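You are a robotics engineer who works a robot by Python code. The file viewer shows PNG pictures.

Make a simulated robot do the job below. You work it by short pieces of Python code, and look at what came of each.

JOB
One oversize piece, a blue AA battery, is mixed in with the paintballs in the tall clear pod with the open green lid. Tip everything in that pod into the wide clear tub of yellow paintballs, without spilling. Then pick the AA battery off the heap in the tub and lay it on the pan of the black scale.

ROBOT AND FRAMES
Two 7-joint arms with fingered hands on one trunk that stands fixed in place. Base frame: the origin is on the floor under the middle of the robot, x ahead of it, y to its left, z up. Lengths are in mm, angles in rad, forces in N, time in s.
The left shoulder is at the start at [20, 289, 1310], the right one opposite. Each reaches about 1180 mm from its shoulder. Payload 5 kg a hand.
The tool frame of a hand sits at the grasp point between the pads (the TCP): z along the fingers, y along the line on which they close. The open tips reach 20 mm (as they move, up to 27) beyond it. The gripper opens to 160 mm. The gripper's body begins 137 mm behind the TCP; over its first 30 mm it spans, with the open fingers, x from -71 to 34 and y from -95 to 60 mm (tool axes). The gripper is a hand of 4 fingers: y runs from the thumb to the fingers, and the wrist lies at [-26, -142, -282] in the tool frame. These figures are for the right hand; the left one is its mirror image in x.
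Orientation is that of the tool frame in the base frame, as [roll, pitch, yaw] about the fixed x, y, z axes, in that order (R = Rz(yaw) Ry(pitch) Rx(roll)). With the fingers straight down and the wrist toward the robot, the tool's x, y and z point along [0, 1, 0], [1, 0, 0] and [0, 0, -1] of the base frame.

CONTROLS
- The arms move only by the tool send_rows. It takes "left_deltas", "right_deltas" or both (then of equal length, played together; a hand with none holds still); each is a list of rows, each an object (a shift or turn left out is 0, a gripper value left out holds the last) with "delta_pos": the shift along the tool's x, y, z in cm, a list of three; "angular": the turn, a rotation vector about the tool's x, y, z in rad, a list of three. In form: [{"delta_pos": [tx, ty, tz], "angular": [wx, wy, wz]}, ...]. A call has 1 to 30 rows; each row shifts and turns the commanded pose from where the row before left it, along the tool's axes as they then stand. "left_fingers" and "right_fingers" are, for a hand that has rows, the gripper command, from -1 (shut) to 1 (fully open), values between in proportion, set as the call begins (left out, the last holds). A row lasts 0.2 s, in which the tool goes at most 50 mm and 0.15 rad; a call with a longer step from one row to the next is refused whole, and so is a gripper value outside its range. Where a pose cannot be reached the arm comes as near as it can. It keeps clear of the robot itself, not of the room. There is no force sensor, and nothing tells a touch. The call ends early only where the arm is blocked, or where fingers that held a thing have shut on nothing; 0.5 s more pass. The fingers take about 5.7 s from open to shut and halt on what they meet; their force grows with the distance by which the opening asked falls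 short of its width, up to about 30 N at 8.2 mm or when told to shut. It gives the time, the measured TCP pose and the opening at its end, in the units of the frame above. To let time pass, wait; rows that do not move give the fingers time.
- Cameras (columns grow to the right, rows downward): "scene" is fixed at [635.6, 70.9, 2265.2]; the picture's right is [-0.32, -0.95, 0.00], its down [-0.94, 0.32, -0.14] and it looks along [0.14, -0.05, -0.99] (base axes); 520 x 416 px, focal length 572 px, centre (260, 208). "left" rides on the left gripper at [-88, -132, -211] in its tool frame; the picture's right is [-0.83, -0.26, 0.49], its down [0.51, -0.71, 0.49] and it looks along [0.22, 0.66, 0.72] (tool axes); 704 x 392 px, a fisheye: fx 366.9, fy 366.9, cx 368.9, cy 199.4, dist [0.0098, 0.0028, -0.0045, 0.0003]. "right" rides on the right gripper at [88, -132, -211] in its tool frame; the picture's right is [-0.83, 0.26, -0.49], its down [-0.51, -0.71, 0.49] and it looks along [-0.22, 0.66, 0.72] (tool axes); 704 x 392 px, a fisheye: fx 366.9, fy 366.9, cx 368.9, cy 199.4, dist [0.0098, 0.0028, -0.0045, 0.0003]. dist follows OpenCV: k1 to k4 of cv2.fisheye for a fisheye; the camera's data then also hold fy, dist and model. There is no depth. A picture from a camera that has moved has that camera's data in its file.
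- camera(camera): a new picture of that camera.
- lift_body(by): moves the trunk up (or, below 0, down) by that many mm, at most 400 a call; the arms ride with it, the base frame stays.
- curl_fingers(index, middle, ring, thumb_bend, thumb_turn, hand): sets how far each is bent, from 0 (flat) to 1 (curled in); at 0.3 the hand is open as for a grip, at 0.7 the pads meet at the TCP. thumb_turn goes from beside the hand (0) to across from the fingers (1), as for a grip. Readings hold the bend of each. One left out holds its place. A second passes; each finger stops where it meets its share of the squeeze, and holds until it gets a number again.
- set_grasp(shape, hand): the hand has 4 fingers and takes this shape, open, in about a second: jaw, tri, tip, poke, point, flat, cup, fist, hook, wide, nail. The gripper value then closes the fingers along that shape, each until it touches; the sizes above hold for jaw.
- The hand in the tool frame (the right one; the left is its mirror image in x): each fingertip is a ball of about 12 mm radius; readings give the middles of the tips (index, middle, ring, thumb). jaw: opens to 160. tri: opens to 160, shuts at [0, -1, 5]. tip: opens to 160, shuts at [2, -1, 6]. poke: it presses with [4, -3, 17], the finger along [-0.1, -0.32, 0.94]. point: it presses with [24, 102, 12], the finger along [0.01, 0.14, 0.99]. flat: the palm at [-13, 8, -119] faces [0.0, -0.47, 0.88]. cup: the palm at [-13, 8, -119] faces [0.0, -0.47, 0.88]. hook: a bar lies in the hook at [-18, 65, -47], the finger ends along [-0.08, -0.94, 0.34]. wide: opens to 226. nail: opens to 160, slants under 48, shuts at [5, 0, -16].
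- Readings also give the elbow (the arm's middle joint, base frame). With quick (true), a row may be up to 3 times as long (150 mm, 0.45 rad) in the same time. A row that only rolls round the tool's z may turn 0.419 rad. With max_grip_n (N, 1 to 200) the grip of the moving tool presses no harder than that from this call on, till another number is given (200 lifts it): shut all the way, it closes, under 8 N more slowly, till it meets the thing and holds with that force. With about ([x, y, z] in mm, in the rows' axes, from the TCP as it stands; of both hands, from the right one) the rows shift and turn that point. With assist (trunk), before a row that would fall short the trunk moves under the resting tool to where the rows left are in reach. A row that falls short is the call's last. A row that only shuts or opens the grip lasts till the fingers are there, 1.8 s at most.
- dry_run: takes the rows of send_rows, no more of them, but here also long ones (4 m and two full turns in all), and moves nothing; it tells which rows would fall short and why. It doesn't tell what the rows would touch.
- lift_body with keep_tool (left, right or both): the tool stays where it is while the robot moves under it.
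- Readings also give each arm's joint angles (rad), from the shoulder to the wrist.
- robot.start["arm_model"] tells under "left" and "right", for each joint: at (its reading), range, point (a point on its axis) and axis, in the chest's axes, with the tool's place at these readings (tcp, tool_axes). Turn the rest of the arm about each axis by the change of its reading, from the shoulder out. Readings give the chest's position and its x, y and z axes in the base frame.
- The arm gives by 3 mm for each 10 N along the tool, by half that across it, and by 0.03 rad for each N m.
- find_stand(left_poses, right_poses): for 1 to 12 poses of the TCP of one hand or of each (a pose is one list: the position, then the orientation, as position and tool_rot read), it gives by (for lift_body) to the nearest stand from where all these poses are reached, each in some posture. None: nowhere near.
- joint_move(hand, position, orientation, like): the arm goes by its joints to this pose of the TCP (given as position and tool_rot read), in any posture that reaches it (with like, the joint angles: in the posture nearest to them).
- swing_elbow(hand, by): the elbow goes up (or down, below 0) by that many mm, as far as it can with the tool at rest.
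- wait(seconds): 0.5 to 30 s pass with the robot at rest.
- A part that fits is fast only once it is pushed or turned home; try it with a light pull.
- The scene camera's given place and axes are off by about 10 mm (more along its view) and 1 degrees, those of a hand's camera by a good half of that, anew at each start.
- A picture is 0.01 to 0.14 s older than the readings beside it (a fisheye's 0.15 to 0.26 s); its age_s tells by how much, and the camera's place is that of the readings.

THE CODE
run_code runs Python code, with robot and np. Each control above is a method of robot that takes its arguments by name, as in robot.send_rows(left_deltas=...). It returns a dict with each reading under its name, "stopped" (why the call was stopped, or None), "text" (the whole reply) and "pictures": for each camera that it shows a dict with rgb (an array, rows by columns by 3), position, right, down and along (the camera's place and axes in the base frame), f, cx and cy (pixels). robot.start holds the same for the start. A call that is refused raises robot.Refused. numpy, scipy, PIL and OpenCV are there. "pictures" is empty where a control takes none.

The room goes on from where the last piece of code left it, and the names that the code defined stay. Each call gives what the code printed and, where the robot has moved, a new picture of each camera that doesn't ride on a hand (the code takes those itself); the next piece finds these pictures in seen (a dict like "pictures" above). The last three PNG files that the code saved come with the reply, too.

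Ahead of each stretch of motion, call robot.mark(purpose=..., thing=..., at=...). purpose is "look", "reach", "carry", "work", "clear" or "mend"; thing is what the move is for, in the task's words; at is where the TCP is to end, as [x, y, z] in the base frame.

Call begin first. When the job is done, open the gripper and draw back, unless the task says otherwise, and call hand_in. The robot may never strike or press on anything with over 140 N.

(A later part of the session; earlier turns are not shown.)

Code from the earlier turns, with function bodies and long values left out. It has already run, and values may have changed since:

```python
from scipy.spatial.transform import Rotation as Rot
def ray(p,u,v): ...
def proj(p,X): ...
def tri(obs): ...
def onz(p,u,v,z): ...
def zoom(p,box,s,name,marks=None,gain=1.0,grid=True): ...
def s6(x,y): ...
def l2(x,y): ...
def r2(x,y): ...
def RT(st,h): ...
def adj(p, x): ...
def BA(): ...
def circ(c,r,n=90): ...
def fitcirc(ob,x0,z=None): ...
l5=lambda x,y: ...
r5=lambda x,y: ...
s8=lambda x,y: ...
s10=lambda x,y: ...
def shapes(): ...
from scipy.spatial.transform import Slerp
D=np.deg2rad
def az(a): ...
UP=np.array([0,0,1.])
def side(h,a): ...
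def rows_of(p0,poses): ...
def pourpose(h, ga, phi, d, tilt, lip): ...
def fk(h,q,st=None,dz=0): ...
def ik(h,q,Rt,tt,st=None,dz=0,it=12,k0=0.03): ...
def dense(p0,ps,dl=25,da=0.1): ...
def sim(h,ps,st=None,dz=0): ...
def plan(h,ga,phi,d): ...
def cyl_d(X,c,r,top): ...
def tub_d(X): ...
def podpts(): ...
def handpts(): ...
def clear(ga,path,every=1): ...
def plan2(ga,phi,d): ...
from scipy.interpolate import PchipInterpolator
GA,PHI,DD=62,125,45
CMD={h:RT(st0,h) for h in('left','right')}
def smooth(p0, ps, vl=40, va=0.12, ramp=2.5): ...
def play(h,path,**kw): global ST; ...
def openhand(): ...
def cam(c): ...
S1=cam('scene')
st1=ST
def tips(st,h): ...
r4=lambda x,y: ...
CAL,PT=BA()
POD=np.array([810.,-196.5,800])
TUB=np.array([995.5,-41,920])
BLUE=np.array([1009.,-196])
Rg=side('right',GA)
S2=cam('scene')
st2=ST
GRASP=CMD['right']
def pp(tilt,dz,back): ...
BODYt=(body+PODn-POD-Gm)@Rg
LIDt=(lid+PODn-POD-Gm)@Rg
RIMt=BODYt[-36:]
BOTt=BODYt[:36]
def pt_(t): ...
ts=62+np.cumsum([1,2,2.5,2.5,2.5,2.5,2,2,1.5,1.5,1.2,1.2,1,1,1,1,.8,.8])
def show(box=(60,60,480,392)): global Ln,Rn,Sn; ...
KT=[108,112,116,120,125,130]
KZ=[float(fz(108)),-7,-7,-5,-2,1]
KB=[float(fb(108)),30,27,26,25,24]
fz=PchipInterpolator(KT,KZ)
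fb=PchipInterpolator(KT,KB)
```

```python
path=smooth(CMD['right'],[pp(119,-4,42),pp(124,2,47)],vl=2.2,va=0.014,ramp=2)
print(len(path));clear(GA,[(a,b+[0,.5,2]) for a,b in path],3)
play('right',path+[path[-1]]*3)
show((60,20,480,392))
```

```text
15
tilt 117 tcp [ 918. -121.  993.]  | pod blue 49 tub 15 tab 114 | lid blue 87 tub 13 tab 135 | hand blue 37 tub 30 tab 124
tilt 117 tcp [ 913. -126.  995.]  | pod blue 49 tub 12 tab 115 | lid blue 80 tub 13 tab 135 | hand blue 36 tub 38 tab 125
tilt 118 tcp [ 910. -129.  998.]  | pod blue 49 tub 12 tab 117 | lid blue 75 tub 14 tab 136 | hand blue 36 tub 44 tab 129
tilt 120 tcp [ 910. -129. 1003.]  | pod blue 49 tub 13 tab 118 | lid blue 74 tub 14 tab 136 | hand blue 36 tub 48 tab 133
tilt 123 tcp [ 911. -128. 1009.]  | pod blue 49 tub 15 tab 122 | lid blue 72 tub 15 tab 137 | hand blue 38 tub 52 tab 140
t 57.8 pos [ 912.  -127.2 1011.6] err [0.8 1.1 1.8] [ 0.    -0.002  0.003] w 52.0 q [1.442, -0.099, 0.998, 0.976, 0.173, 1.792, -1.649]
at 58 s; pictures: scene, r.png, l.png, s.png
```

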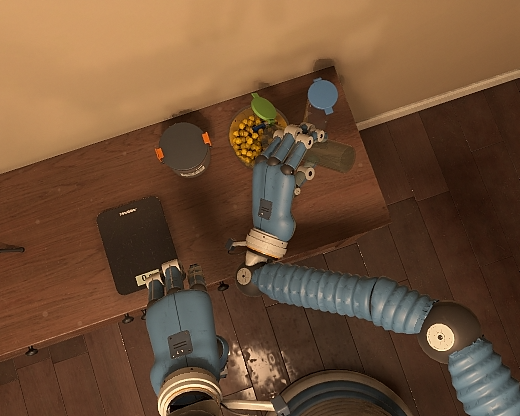

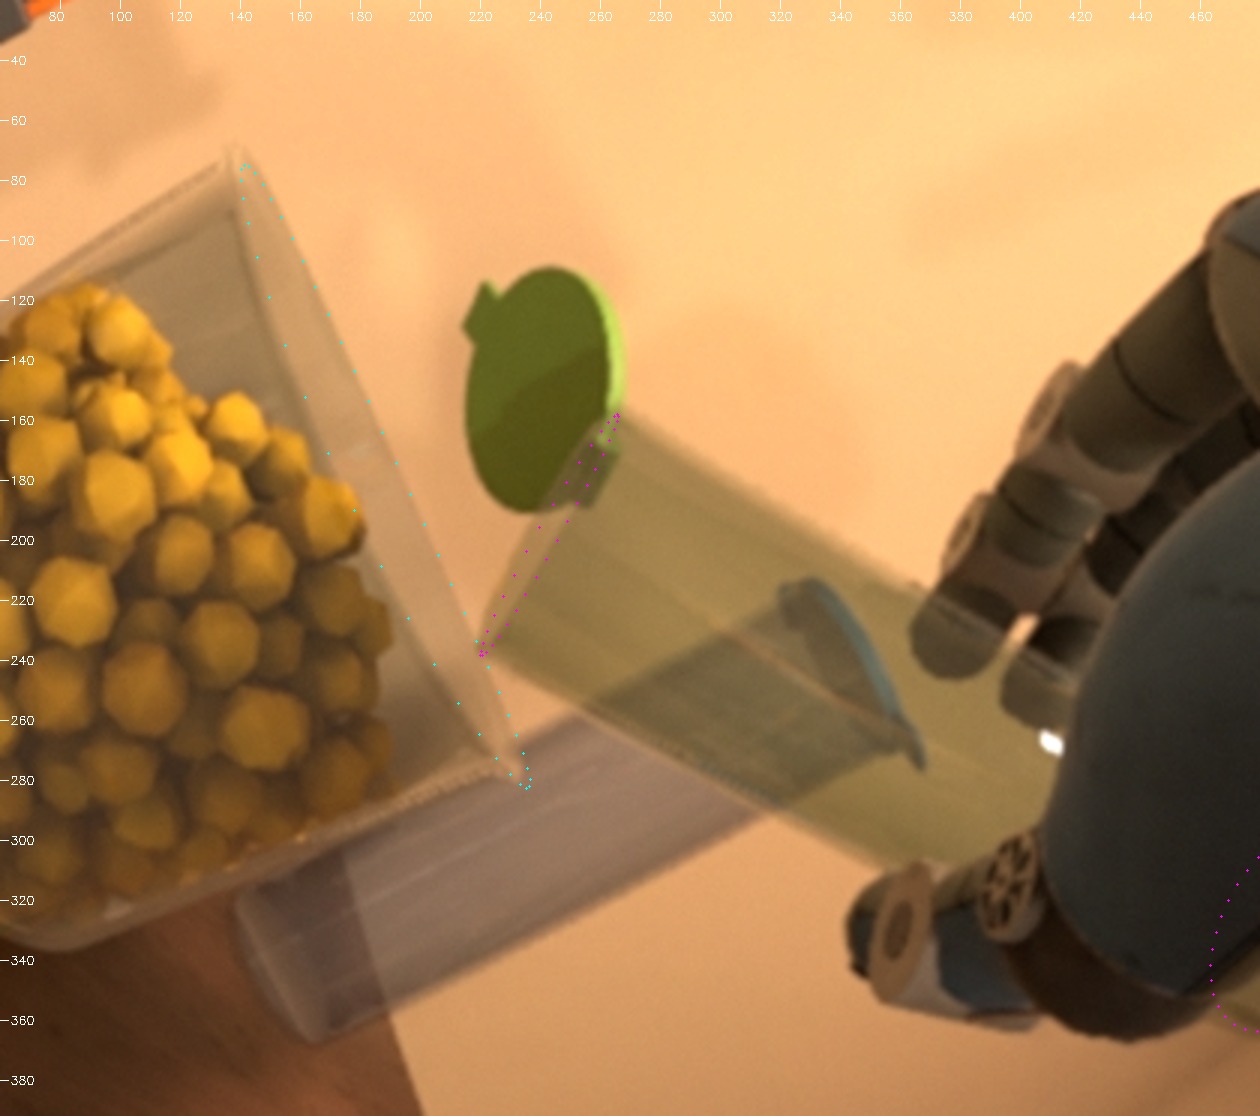

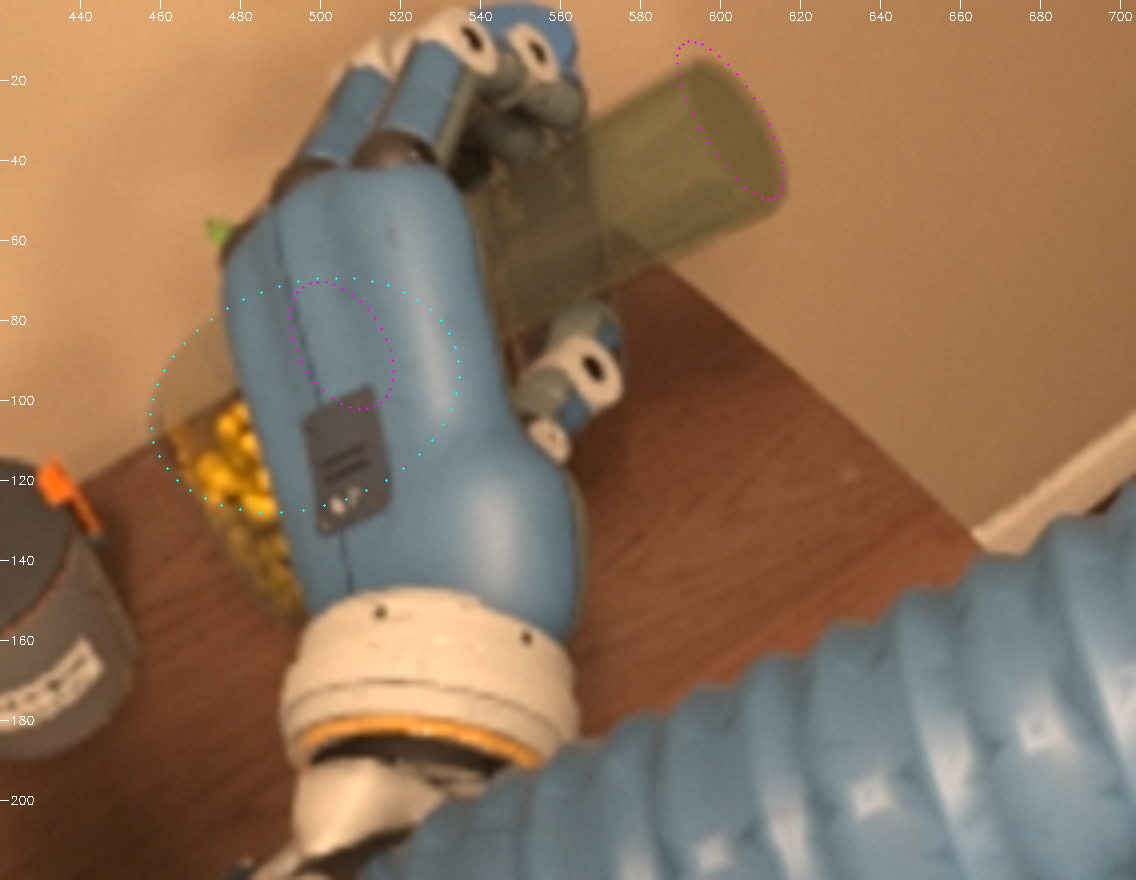

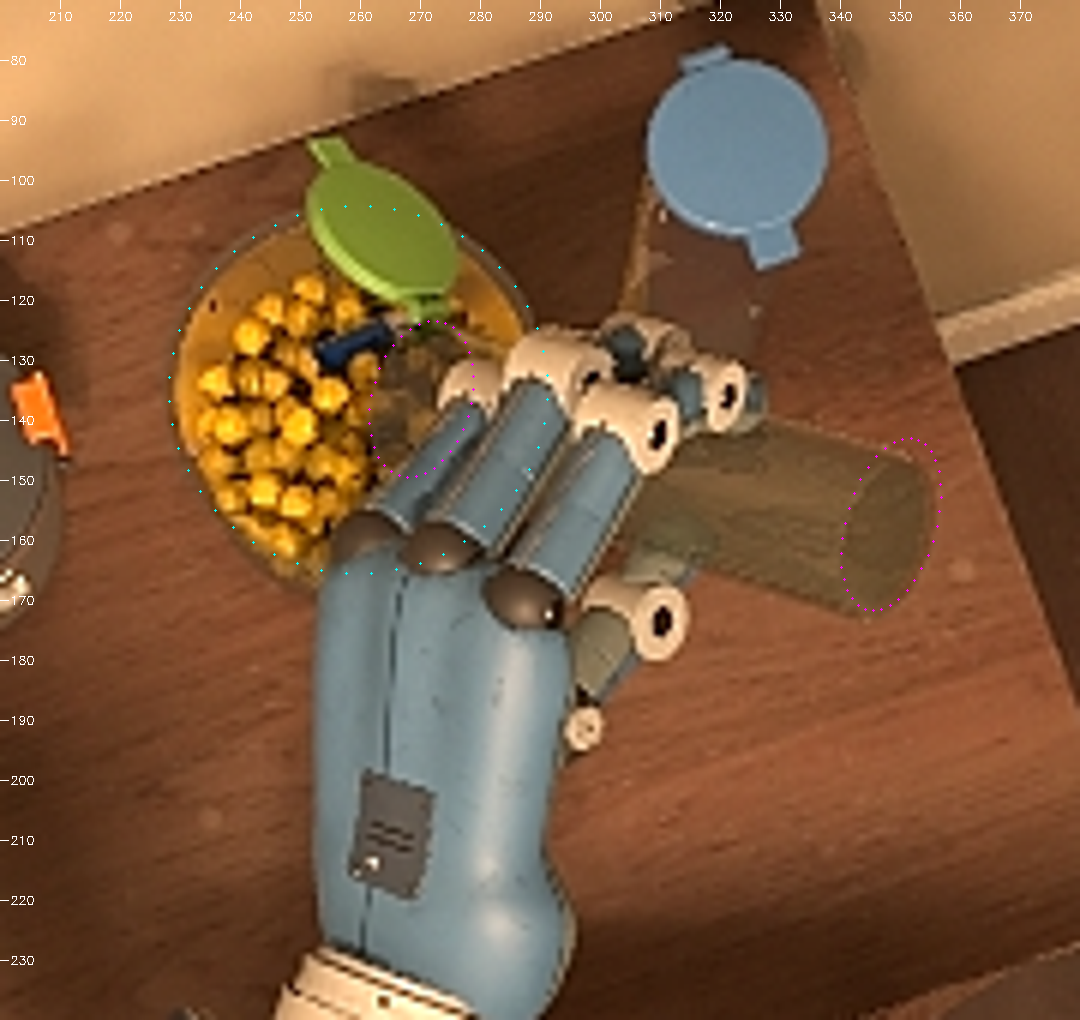

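```python
keys=[pp(95,30,55),pp(62,60,55),(Rg,GRASP[1]+UP*30)]
p1=smooth(CMD['right'],keys+[(Rg,GRASP[1]-UP*0.5)],vl=9,va=0.115,ramp=3)
print(len(p1));clear(GA,p1,2)
txt=robot.dry_run(right_deltas=rows_of(CMD['right'],p1[::2]))['text'].split('\n')[0];print(txt)
def minclear(path):
    X=np.vstack([BODYt,LIDt,handpts()]);return min(min(tub_d(X@a.T+b),cyl_d(X@a.T+b,BLUE,45,1027)) for a,b in path)
print(minclear(p1))
if txt.startswith('every') and minclear(p1)>10:
    robot.mark(purpose='carry',thing='empty pod with the open green lid, back to its place',at=GRASP[1].round().tolist())
    p1=p1 if len(p1)<=30 else smooth(CMD['right'],keys+[(Rg,GRASP[1]-UP*0.5)],vl=11,va=0.135,ramp=3)
    play('right',p1);show((140,60,560,392))
```

```text
32
tilt 123 tcp [ 910. -130. 1009.]  | pod blue 49 tub 15 tab 122 | lid blue 71 tub 15 tab 137 | hand blue 38 tub 53 tab 140
tilt 115 tcp [ 900. -140. 1006.]  | pod blue 49 tub 17 tab 129 | lid blue 66 tub 29 tab 150 | hand blue 36 tub 57 tab 136
tilt 104 tcp [ 887. -152.  998.]  | pod blue 50 tub 22 tab 140 | lid blue 58 tub 47 tab 169 | hand blue 35 tub 61 tab 131
tilt  92 tcp [ 882. -158.  989.]  | pod blue 52 tub 31 tab 152 | lid blue 55 tub 64 tab 186 | hand blue 36 tub 56 tab 127
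tilt  80 tcp [ 880. -159.  974.]  | pod blue 52 tub 35 tab 124 | lid blue 51 tub 77 tab 199 | hand blue 38 tub 45 tab 112
tilt  67 tcp [ 879. -160.  959.]  | pod blue 52 tub 38 tab 88 | lid blue 43 tub 89 tab 211 | hand blue 49 tub 36 tab 97
tilt  57 tcp [ 876. -162.  953.]  | pod blue 56 tub 46 tab 69 | lid blue 43 tub 99 tab 220 | hand blue 52 tub 37 tab 97
tilt  50 tcp [ 869. -167.  950.]  | pod blue 62 tub 57 tab 57 | lid blue 49 tub 104 tab 226 | hand blue 61 tub 48 tab 98
tilt  42 tcp [ 858. -172.  948.]  | pod blue 69 tub 73 tab 47 | lid blue 58 tub 113 tab 234 | hand blue 69 tub 65 tab 102
tilt  34 tcp [ 845. -179.  947.]  | pod blue 80 tub 91 tab 40 | lid blue 69 tub 125 tab 241 | hand blue 80 tub 87 tab 98
tilt  26 tcp [ 832. -185.  946.]  | pod blue 93 tub 109 tab 35 | lid blue 81 tub 139 tab 248 | hand blue 91 tub 111 tab 89
tilt  17 tcp [ 821. -190.  944.]  | pod blue 105 tub 123 tab 31 | lid blue 90 tub 155 tab 254 | hand blue 102 tub 129 tab 81
tilt   8 tcp [ 813. -194.  941.]  | pod blue 115 tub 132 tab 29 | lid blue 99 tub 170 tab 256 | hand blue 107 tub 131 tab 76
tilt   0 tcp [ 810. -196.  937.]  | pod blue 120 tub 134 tab 29 | lid blue 101 tub 181 tab 254 | hand blue 107 tub 125 tab 72
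tilt   0 tcp [ 810. -196.  923.]  | pod blue 120 tub 134 tab 14 | lid blue 91 tub 170 tab 239 | hand blue 107 tub 126 tab 57
tilt   0 tcp [ 810. -196.  908.]  | pod blue 120 tub 134 tab 0 | lid blue 82 tub 159 tab 225 | hand blue 107 tub 125 tab 43
every row is in reach
14.961869865473993
t 64.2 pos [ 809.9 -197.1  909.1] err [-0.  -1.4  2.6] [-0.002 -0.005  0.001] w 52.0 q [1.11, 0.815, 1.241, 1.487, -1.304, 0.773, 1.107]
at 65 s; pictures: scene, r.png, l.png, s.png
```

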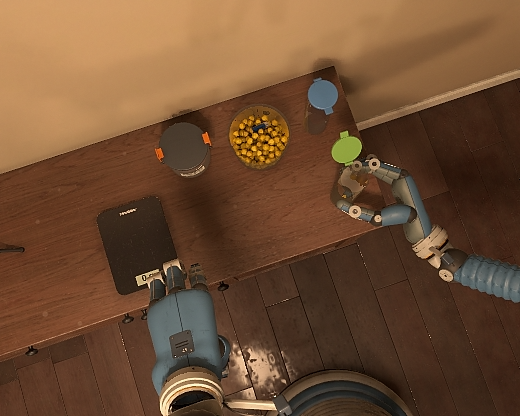

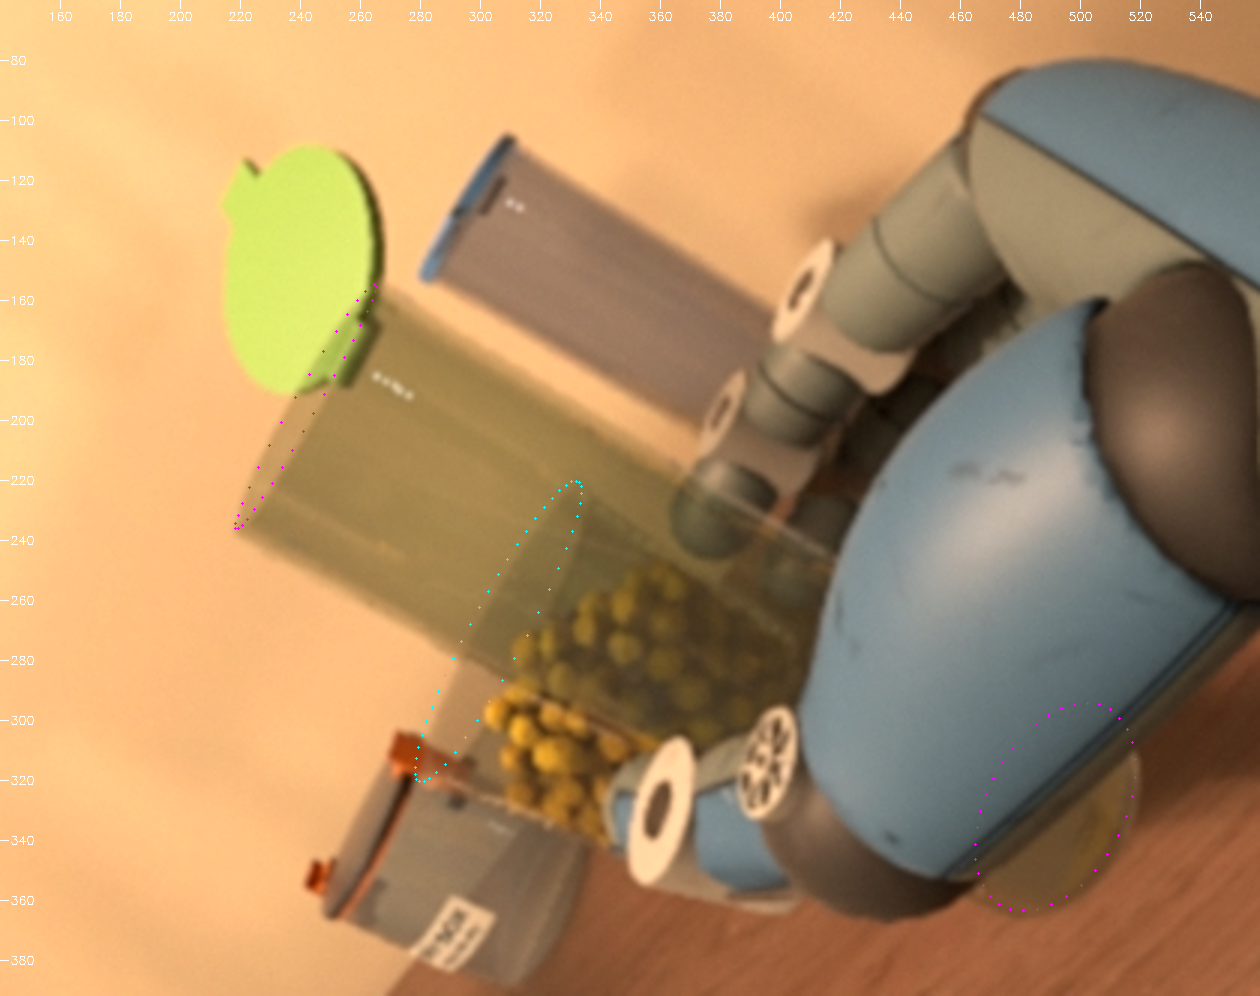

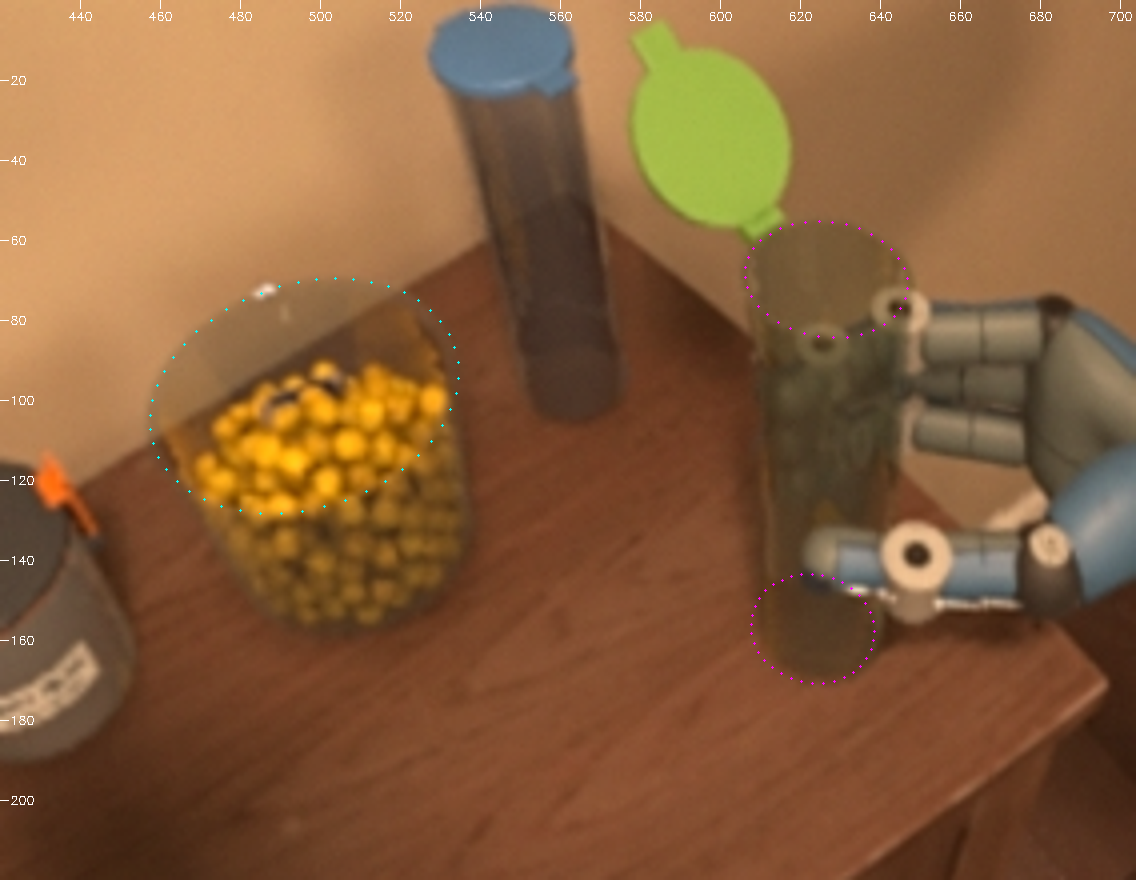

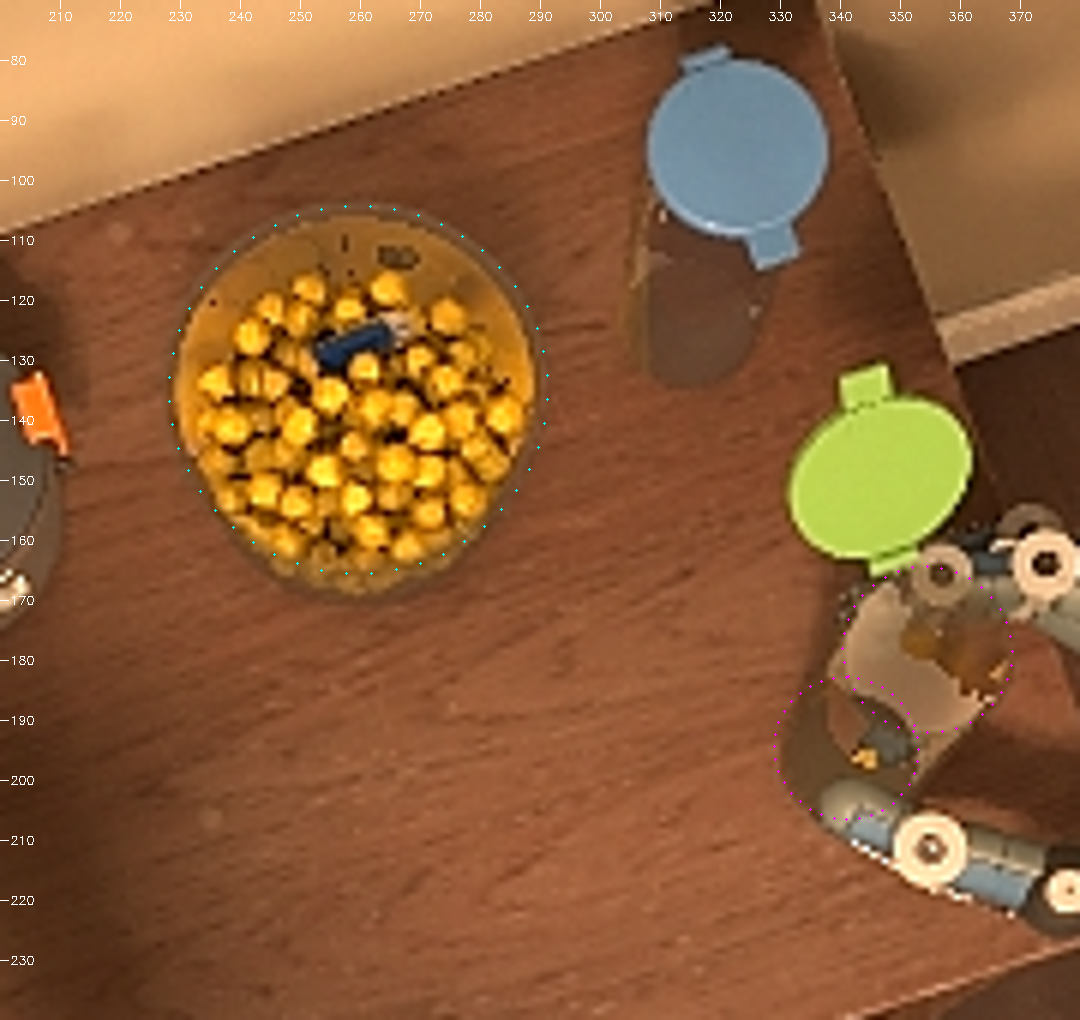

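```python
S3,L3=Sn,Ln
print(tri([(S3,200+316/6,70+357/6),(L3,420+264/4,412/4)]),tri([(S3,200+408/6,70+322/6),(L3,420+340/4,381/4)]))
def down(yaw): return Rot.from_rotvec(UP*D(yaw)).as_matrix()@np.array([[0,1,0],[1,0,0],[0,0,-1.]])
Rm,t=RT(ST,'right');CR=(Rm.T@(Rn['position']-t),Rm.T@np.c_[Rn['right'],Rn['down'],Rn['along']])
Rm,t=RT(ST,'left');CL=(Rm.T@(Ln['position']-t),Rm.T@np.c_[Ln['right'],Ln['down'],Ln['along']])
def vcam(pose,C=CR):
    q=dict(Rn);q['position']=pose[1]+pose[0]@C[0];q['right'],q['down'],q['along']=(pose[0]@C[1]).T;return q
BAT=np.array([1025,-42,888.])
for f in (0,0.3,0.5,0.7,1):
  for yaw in (20,40):
    Rr=Slerp([0,1],Rot.from_matrix([Rg,down(yaw)]))(f).as_matrix()
    q=vcam((Rr,np.array([745,-340,1080.])));print(f,yaw,q['position'].round(),proj(q,BAT).round(),proj(q,[860,331,820]).round(),proj(q,POD).round())
```

```text
(array([1021.6,  -28.6,  893. ]), [2.5, 2.5]) (array([1027. ,  -72.2,  878.9]), [0.9, 0.9])
0 20 [ 528. -462. 1170.] [[372. 341.]] [[307. 490.]] [[491. 404.]]
0 40 [ 528. -462. 1170.] [[372. 341.]] [[307. 490.]] [[491. 404.]]
0.3 20 [ 555. -443. 1232.] [[305. 283.]] [[184. 388.]] [[390. 396.]]
0.3 40 [ 556. -461. 1220.] [[324. 280.]] [[197. 373.]] [[395. 399.]]
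0.5 20 [ 570. -413. 1265.] [[277. 231.]] [[127. 298.]] [[331. 367.]]
0.5 40 [ 572. -443. 1251.] [[311. 229.]] [[159. 275.]] [[340. 368.]]
0.7 20 [ 581. -372. 1286.] [[265. 172.]] [[ 94. 193.]] [[283. 324.]]
0.7 40 [ 582. -414. 1275.] [[316. 177.]] [[153. 169.]] [[299. 323.]]
1 20 [ 588. -302. 1289.] [[283.  80.]] [[103.  21.]] [[236. 238.]]
1 40 [ 584. -358. 1289.] [[357. 108.]] [[208.  15.]] [[271. 236.]]
at 65 s; pictures: none, as the robot has not moved
```

```python
Rr=Slerp([0,1],Rot.from_matrix([Rg,down(30)]))(0.6).as_matrix();PARK=(Rr,np.array([730,-350,1085.]))
path=smooth(CMD['right'],[(Rg,GRASP[1]-Rg[:,2]*100+UP*12),PARK],vl=22,va=0.12)
cl=[round(cyl_d(openhand()@a.T+b,POD,32,1025)) for a,b in path];print(cl)
robot.mark(purpose='clear',thing='empty pod with the open green lid',at=PARK[1].tolist())
play('right',[CMD['right']],right_fingers=0.45)
print(ST['right_fingertips'])
if ST['right_width']>90 and min(cl)>25:
    play('right',path)
def snap():
    global Rn,Ln,Sn,raw
    raw={c:cam(c) for c in('right','left','scene')}
    Rn=adj(raw['right'],CAL[2]);Ln=adj(raw['left'],CAL[1]);Sn=adj(raw['scene'],CAL[0])
snap()
zoom(Rn,(0,0,704,392),2,'r.png',gain=1.2)
zoom(Ln,(420,0,704,220),4,'l.png',gain=1.3)
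zoom(Sn,(200,70,380,240),6,'s.png',gain=1.3)
```

```text
[48, 48, 54, 64, 76, 87, 90, 91, 92, 92, 91, 90, 90, 93, 101, 107, 109]
t 67.3 pos [ 810.6 -193.9  908.2] err [0.7 1.8 1.7] [ 0.007 -0.008  0.002] w 112.9 q [1.105, 0.81, 1.241, 1.48, -1.309, 0.78, 1.117]
[[11.0, 69.8, 5.7], [-18.8, 70.4, 5.7], [-48.7, 70.7, 1.1], [-0.3, -71.6, 4.2]]
t 71.6 pos [ 729.6 -349.3 1085.5] err [-0.4  0.7  0.5] [ 0.004 -0.006  0.004] w 112.9 q [2.419, 0.934, 0.243, 1.742, -2.559, 0.311, 1.957]
at 72 s; pictures: scene, r.png, l.png, s.png
```

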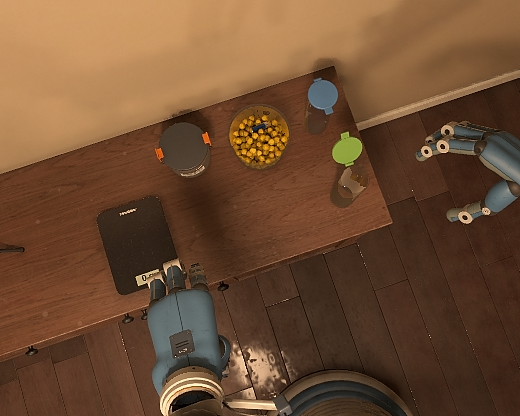

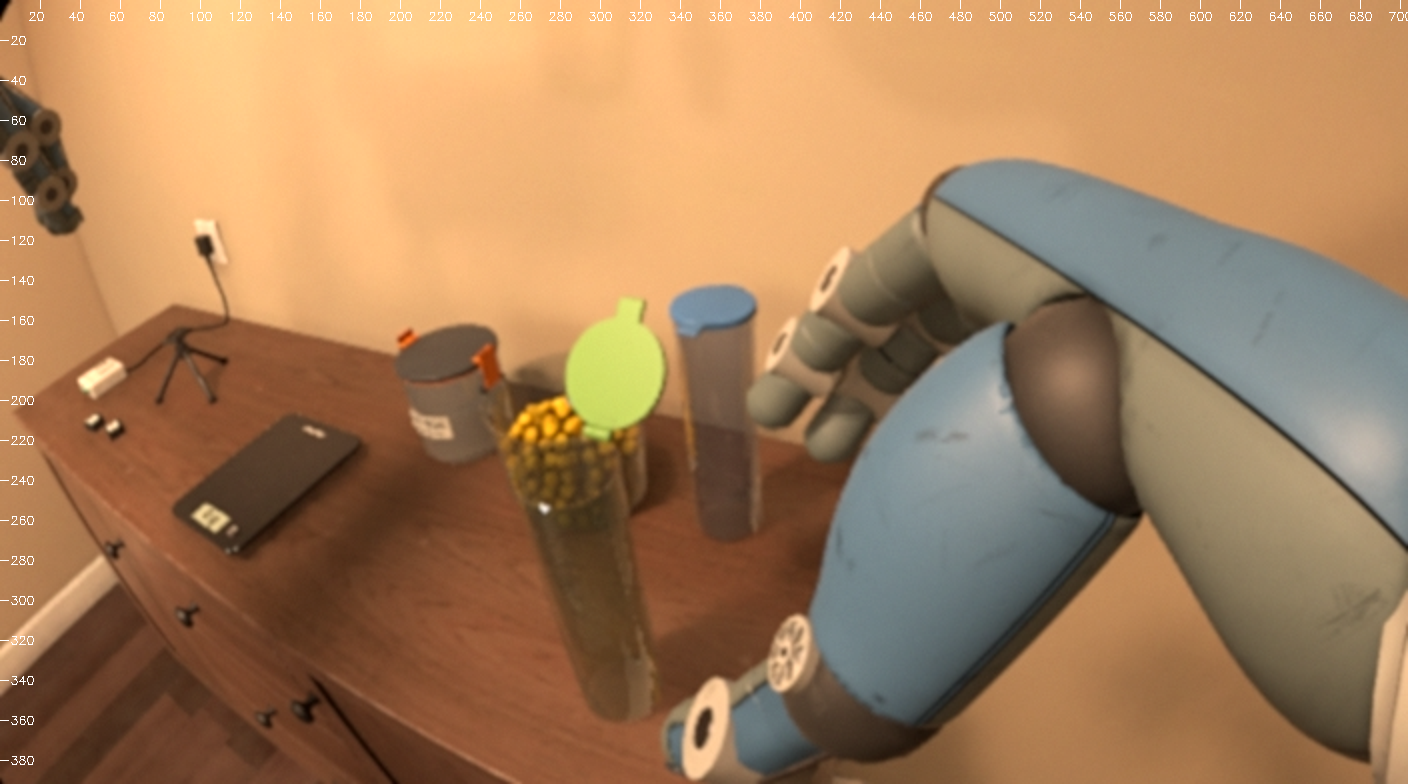

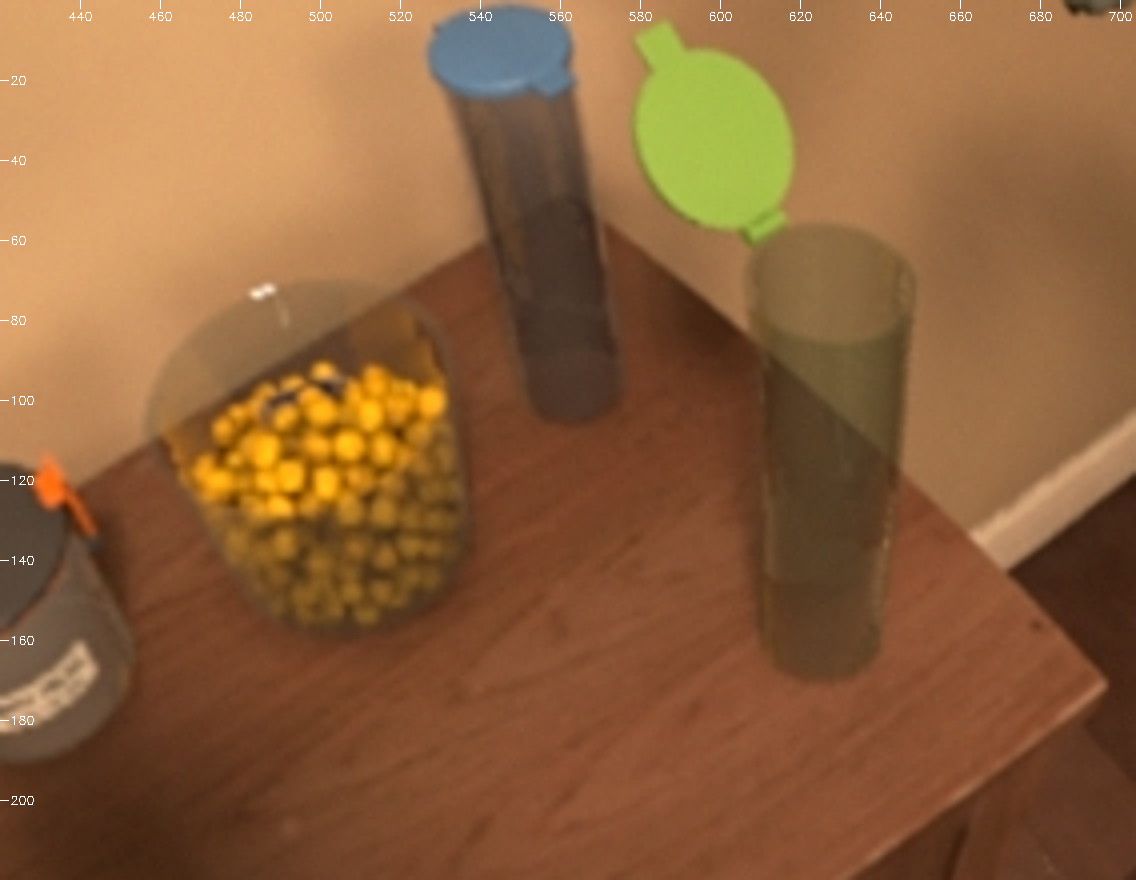

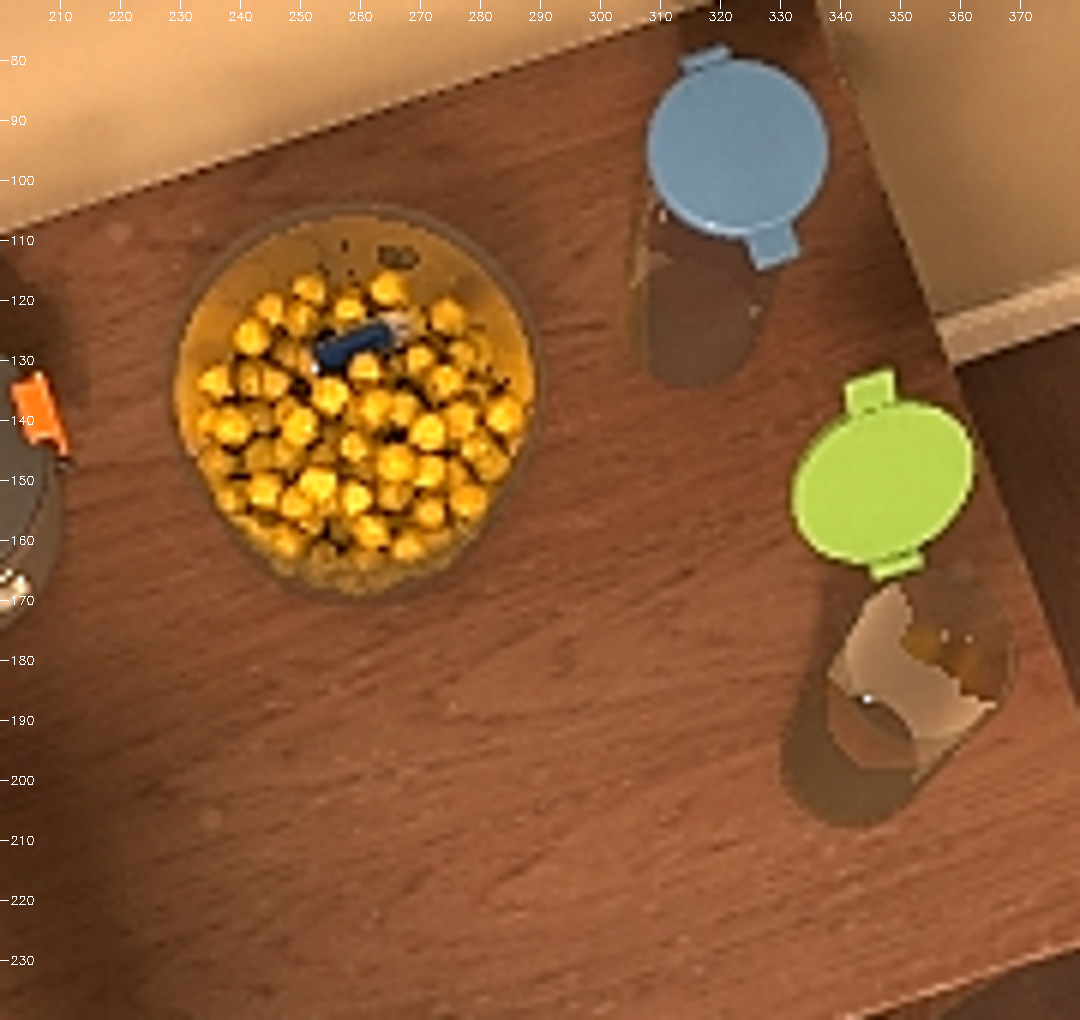

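```python
def intool(p,st,uv,x):
    Rm,t=RT(st,'right');return (Rm.T@(onz(adj(p,CAL[0]),*uv,t[2]+x)-t)).round()
print([intool(S1,st1,uv,24) for uv in [(407.4,160.8),(425,164.5),(453,180)]],[intool(S1,st1,uv,15) for uv in [(402.3,228.4),(427.5,228.5)]])
print([intool(S2,st2,uv,24) for uv in [(356,164.8),(373,163.7),(403,174)]],[intool(S2,st2,uv,15) for uv in [(353.7,211.3),(376.5,218.5)]])
def pinchR(yaw,tilt,lean):
    # tilt: wrist back toward the robot; lean: wrist toward +y
    return Rot.from_rotvec(UP*D(yaw)).as_matrix()@Rot.from_rotvec([0,-D(tilt),0]).as_matrix()@Rot.from_rotvec([-D(lean),0,0]).as_matrix()@down(0)
BAT=np.array([1024,-48,886.])
for h in('left','right'):
    shp=fk(h,ST[h+'_joint angles'],ST)[3][1];sg=1 if h=='left' else -1
    for yaw,tilt,lean in [(0,10,0),(0,20,0),(0,25,0),(0,30,0),(0,15,20),(0,20,15),(-10,20,10),(0,25,15),(-15,15,20),(-20,10,30)]:
        Rm=pinchR(yaw*sg,tilt,lean*sg);w=BAT+Rm@[26*sg,-142,-288];d=w-shp
        print(h,yaw*sg,tilt,lean*sg,w.round(),round(np.linalg.norm(d)),round(np.hypot(*d[:2])))
Sa=dict(Sn);Sa['rgb']=np.mean([cam('scene')['rgb'].astype(float) for _ in range(3)],0)
zoom(Sa,(235,105,290,155),20,'s.png',gain=1.2)
zoom(Ln,(465,75,535,130),16,'l.png',gain=1.2)
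```

```text
[array([ 24.,  76., -18.]), array([ 24.,  74., -60.]), array([  24.,   47., -129.])] [array([ 15., -82., -28.]), array([ 15., -73., -86.])]
[array([ 24.,  51., -14.]), array([ 24.,  60., -53.]), array([  24.,   46., -126.])] [array([ 15., -58., -25.]), array([ 15., -67., -80.])]
left 0 10 0 [ 834.  -22. 1145.] 886 871
left 0 20 0 [ 792.  -22. 1108.] 856 832
left 0 25 0 [ 774.  -22. 1087.] 845 814
left 0 30 0 [ 757.  -22. 1064.] 836 799
left 0 15 20 [ 819.   75. 1102.] 853 827
left 0 20 15 [ 798.   52. 1093.] 841 813
left -10 20 10 [ 812.   66. 1100.] 849 822
left 0 25 15 [ 781.   52. 1072.] 831 796
left -15 15 20 [ 858.  124. 1102.] 879 854
left -20 10 30 [ 911.  170. 1094.] 924 899
right 0 10 0 [ 834.  -74. 1145.] 859 843
right 0 20 0 [ 792.  -74. 1108.] 827 802
right 0 25 0 [ 774.  -74. 1087.] 815 784
right 0 30 0 [ 757.  -74. 1064.] 807 768
right 0 15 -20 [ 819. -171. 1102.] 834 808
right 0 20 -15 [ 798. -148. 1093.] 820 791
right 10 20 -10 [ 812. -162. 1100.] 829 802
right 0 25 -15 [ 781. -148. 1072.] 810 774
right 15 15 -20 [ 858. -220. 1102.] 866 841
right 20 10 -30 [ 911. -266. 1094.] 917 891
at 72 s; pictures: s.png, l.png
```

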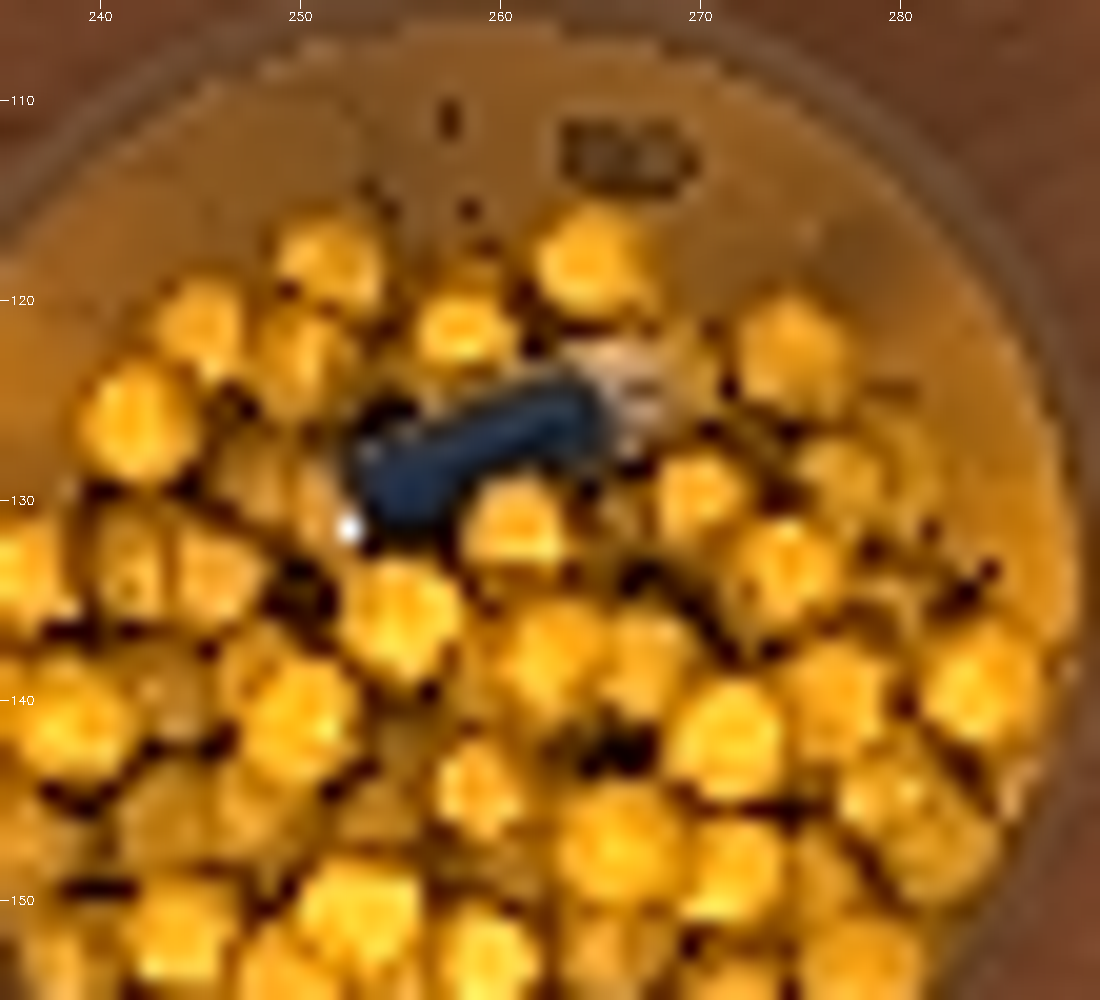

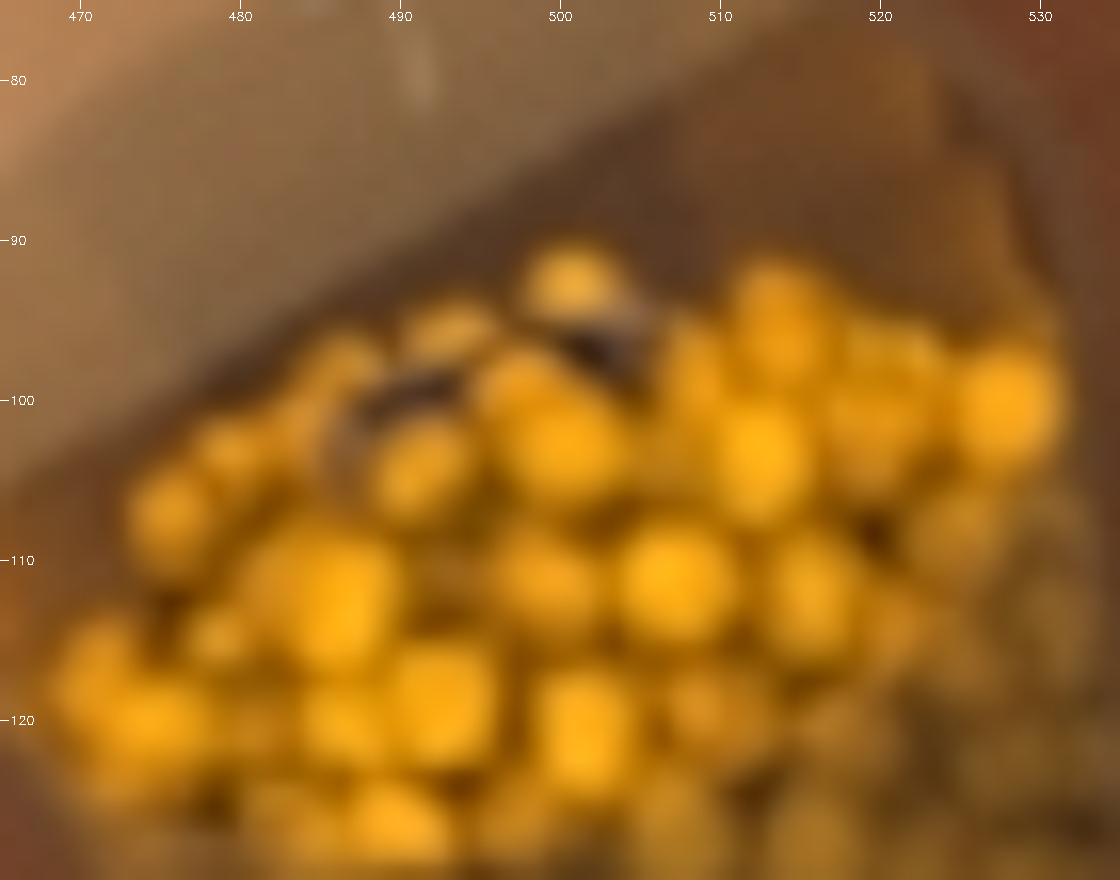

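```python
V0=dict(raw);stV0=ST
CMD['left']=RT(ST,'left')
HOV=(pinchR(-10,15,10),np.array([990,-10,1020.]))
path=smooth(CMD['left'],[(pinchR(-5,8,5),np.array([830,70,1140.])),HOV],vl=36)
txt=robot.dry_run(left_deltas=rows_of(CMD['left'],path))['text'].split('\n')[0];print(txt,len(path))
if txt.startswith('every'):
    robot.mark(purpose='reach',thing='blue AA battery',at=[1024,-42,890])
    r=robot.set_grasp(shape='tip',hand='left');print(r['left_fingertips'],r['left_bend'])
    play('left',path,left_fingers=-0.7)
    print(ST['text'])
    snap();V1=dict(raw);stV1=ST
    mk=[(tips(ST,'left'),(255,0,0)),(circ(TUB,76,48),(0,255,255)),(np.array(list(PT.values())),(0,0,255))]
    zoom(Ln,(0,0,704,392),2,'l.png',gain=1.3,marks=mk)
    zoom(Rn,(100,0,420,280),4,'r.png',gain=1.2,marks=mk)
    zoom(Sn,(170,70,350,240),6,'s.png',gain=1.3,marks=mk)
```

```text
every row is in reach 16
[[-0.9, 87.0, 6.7], [15.6, -5.4, -71.8], [45.9, -10.8, -80.4], [-0.5, -93.3, 3.1]] [0.31, 0.92, 0.92, 0.3, 0.97]
t 77.2 pos [ 988.4  -10.2 1021.7] err [-1.6 -0.2  1.7] [ 0.    -0.001  0.002] w 22.4 q [1.977, -0.154, 0.222, 0.99, 0.127, -0.066, -0.101]
clock: 77.2
left_position: [988.4, -10.2, 1021.7]
left_tool_rot: [2.875, 0.168, 1.353]
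left_width: 22.4
left_shape: tip
left_bend: [0.63, 0.93, 0.95, 0.65, 1.0]
left_fingertips: [[-1.7, 24.6, 6.9], [15.6, -5.6, -73.7], [45.3, -10.7, -86.9], [-0.9, -25.4, 5.2]]
left_joint angles: [1.977, -0.154, 0.222, 0.99, 0.127, -0.066, -0.101]
left_elbow: [437.2, 213.8, 1451.3]
right_position: [729.3, -349.2, 1085.9]
right_tool_rot: [2.884, -0.607, 1.854]
right_width: 112.9
right_shape: jaw
right_bend: [0.41, 0.41, 0.41, 0.42, 0.99]
right_fingertips: [[11.0, 69.8, 5.7], [-18.8, 70.4, 5.7], [-48.7, 70.7, 1.1], [-0.3, -71.6, 4.2]]
right_joint angles: [2.429, 0.937, 0.237, 1.752, -2.559, 0.305, 1.953]
right_elbow: [224.8, -642.3, 1494.1]
left joints allow a turn about the tool's z of: [0.698, -0.175]
trunk travel left (down, up): [-312.0, 378.0]
chest position: [11.7, -3.5, 1308.0]
chest axes: [[1.0, 0.0, -0.0088], [0.0, 1.0, 0.0032], [0.0088, -0.0032, 1.0]]
at 78 s; pictures: scene, l.png, r.png, s.png
```

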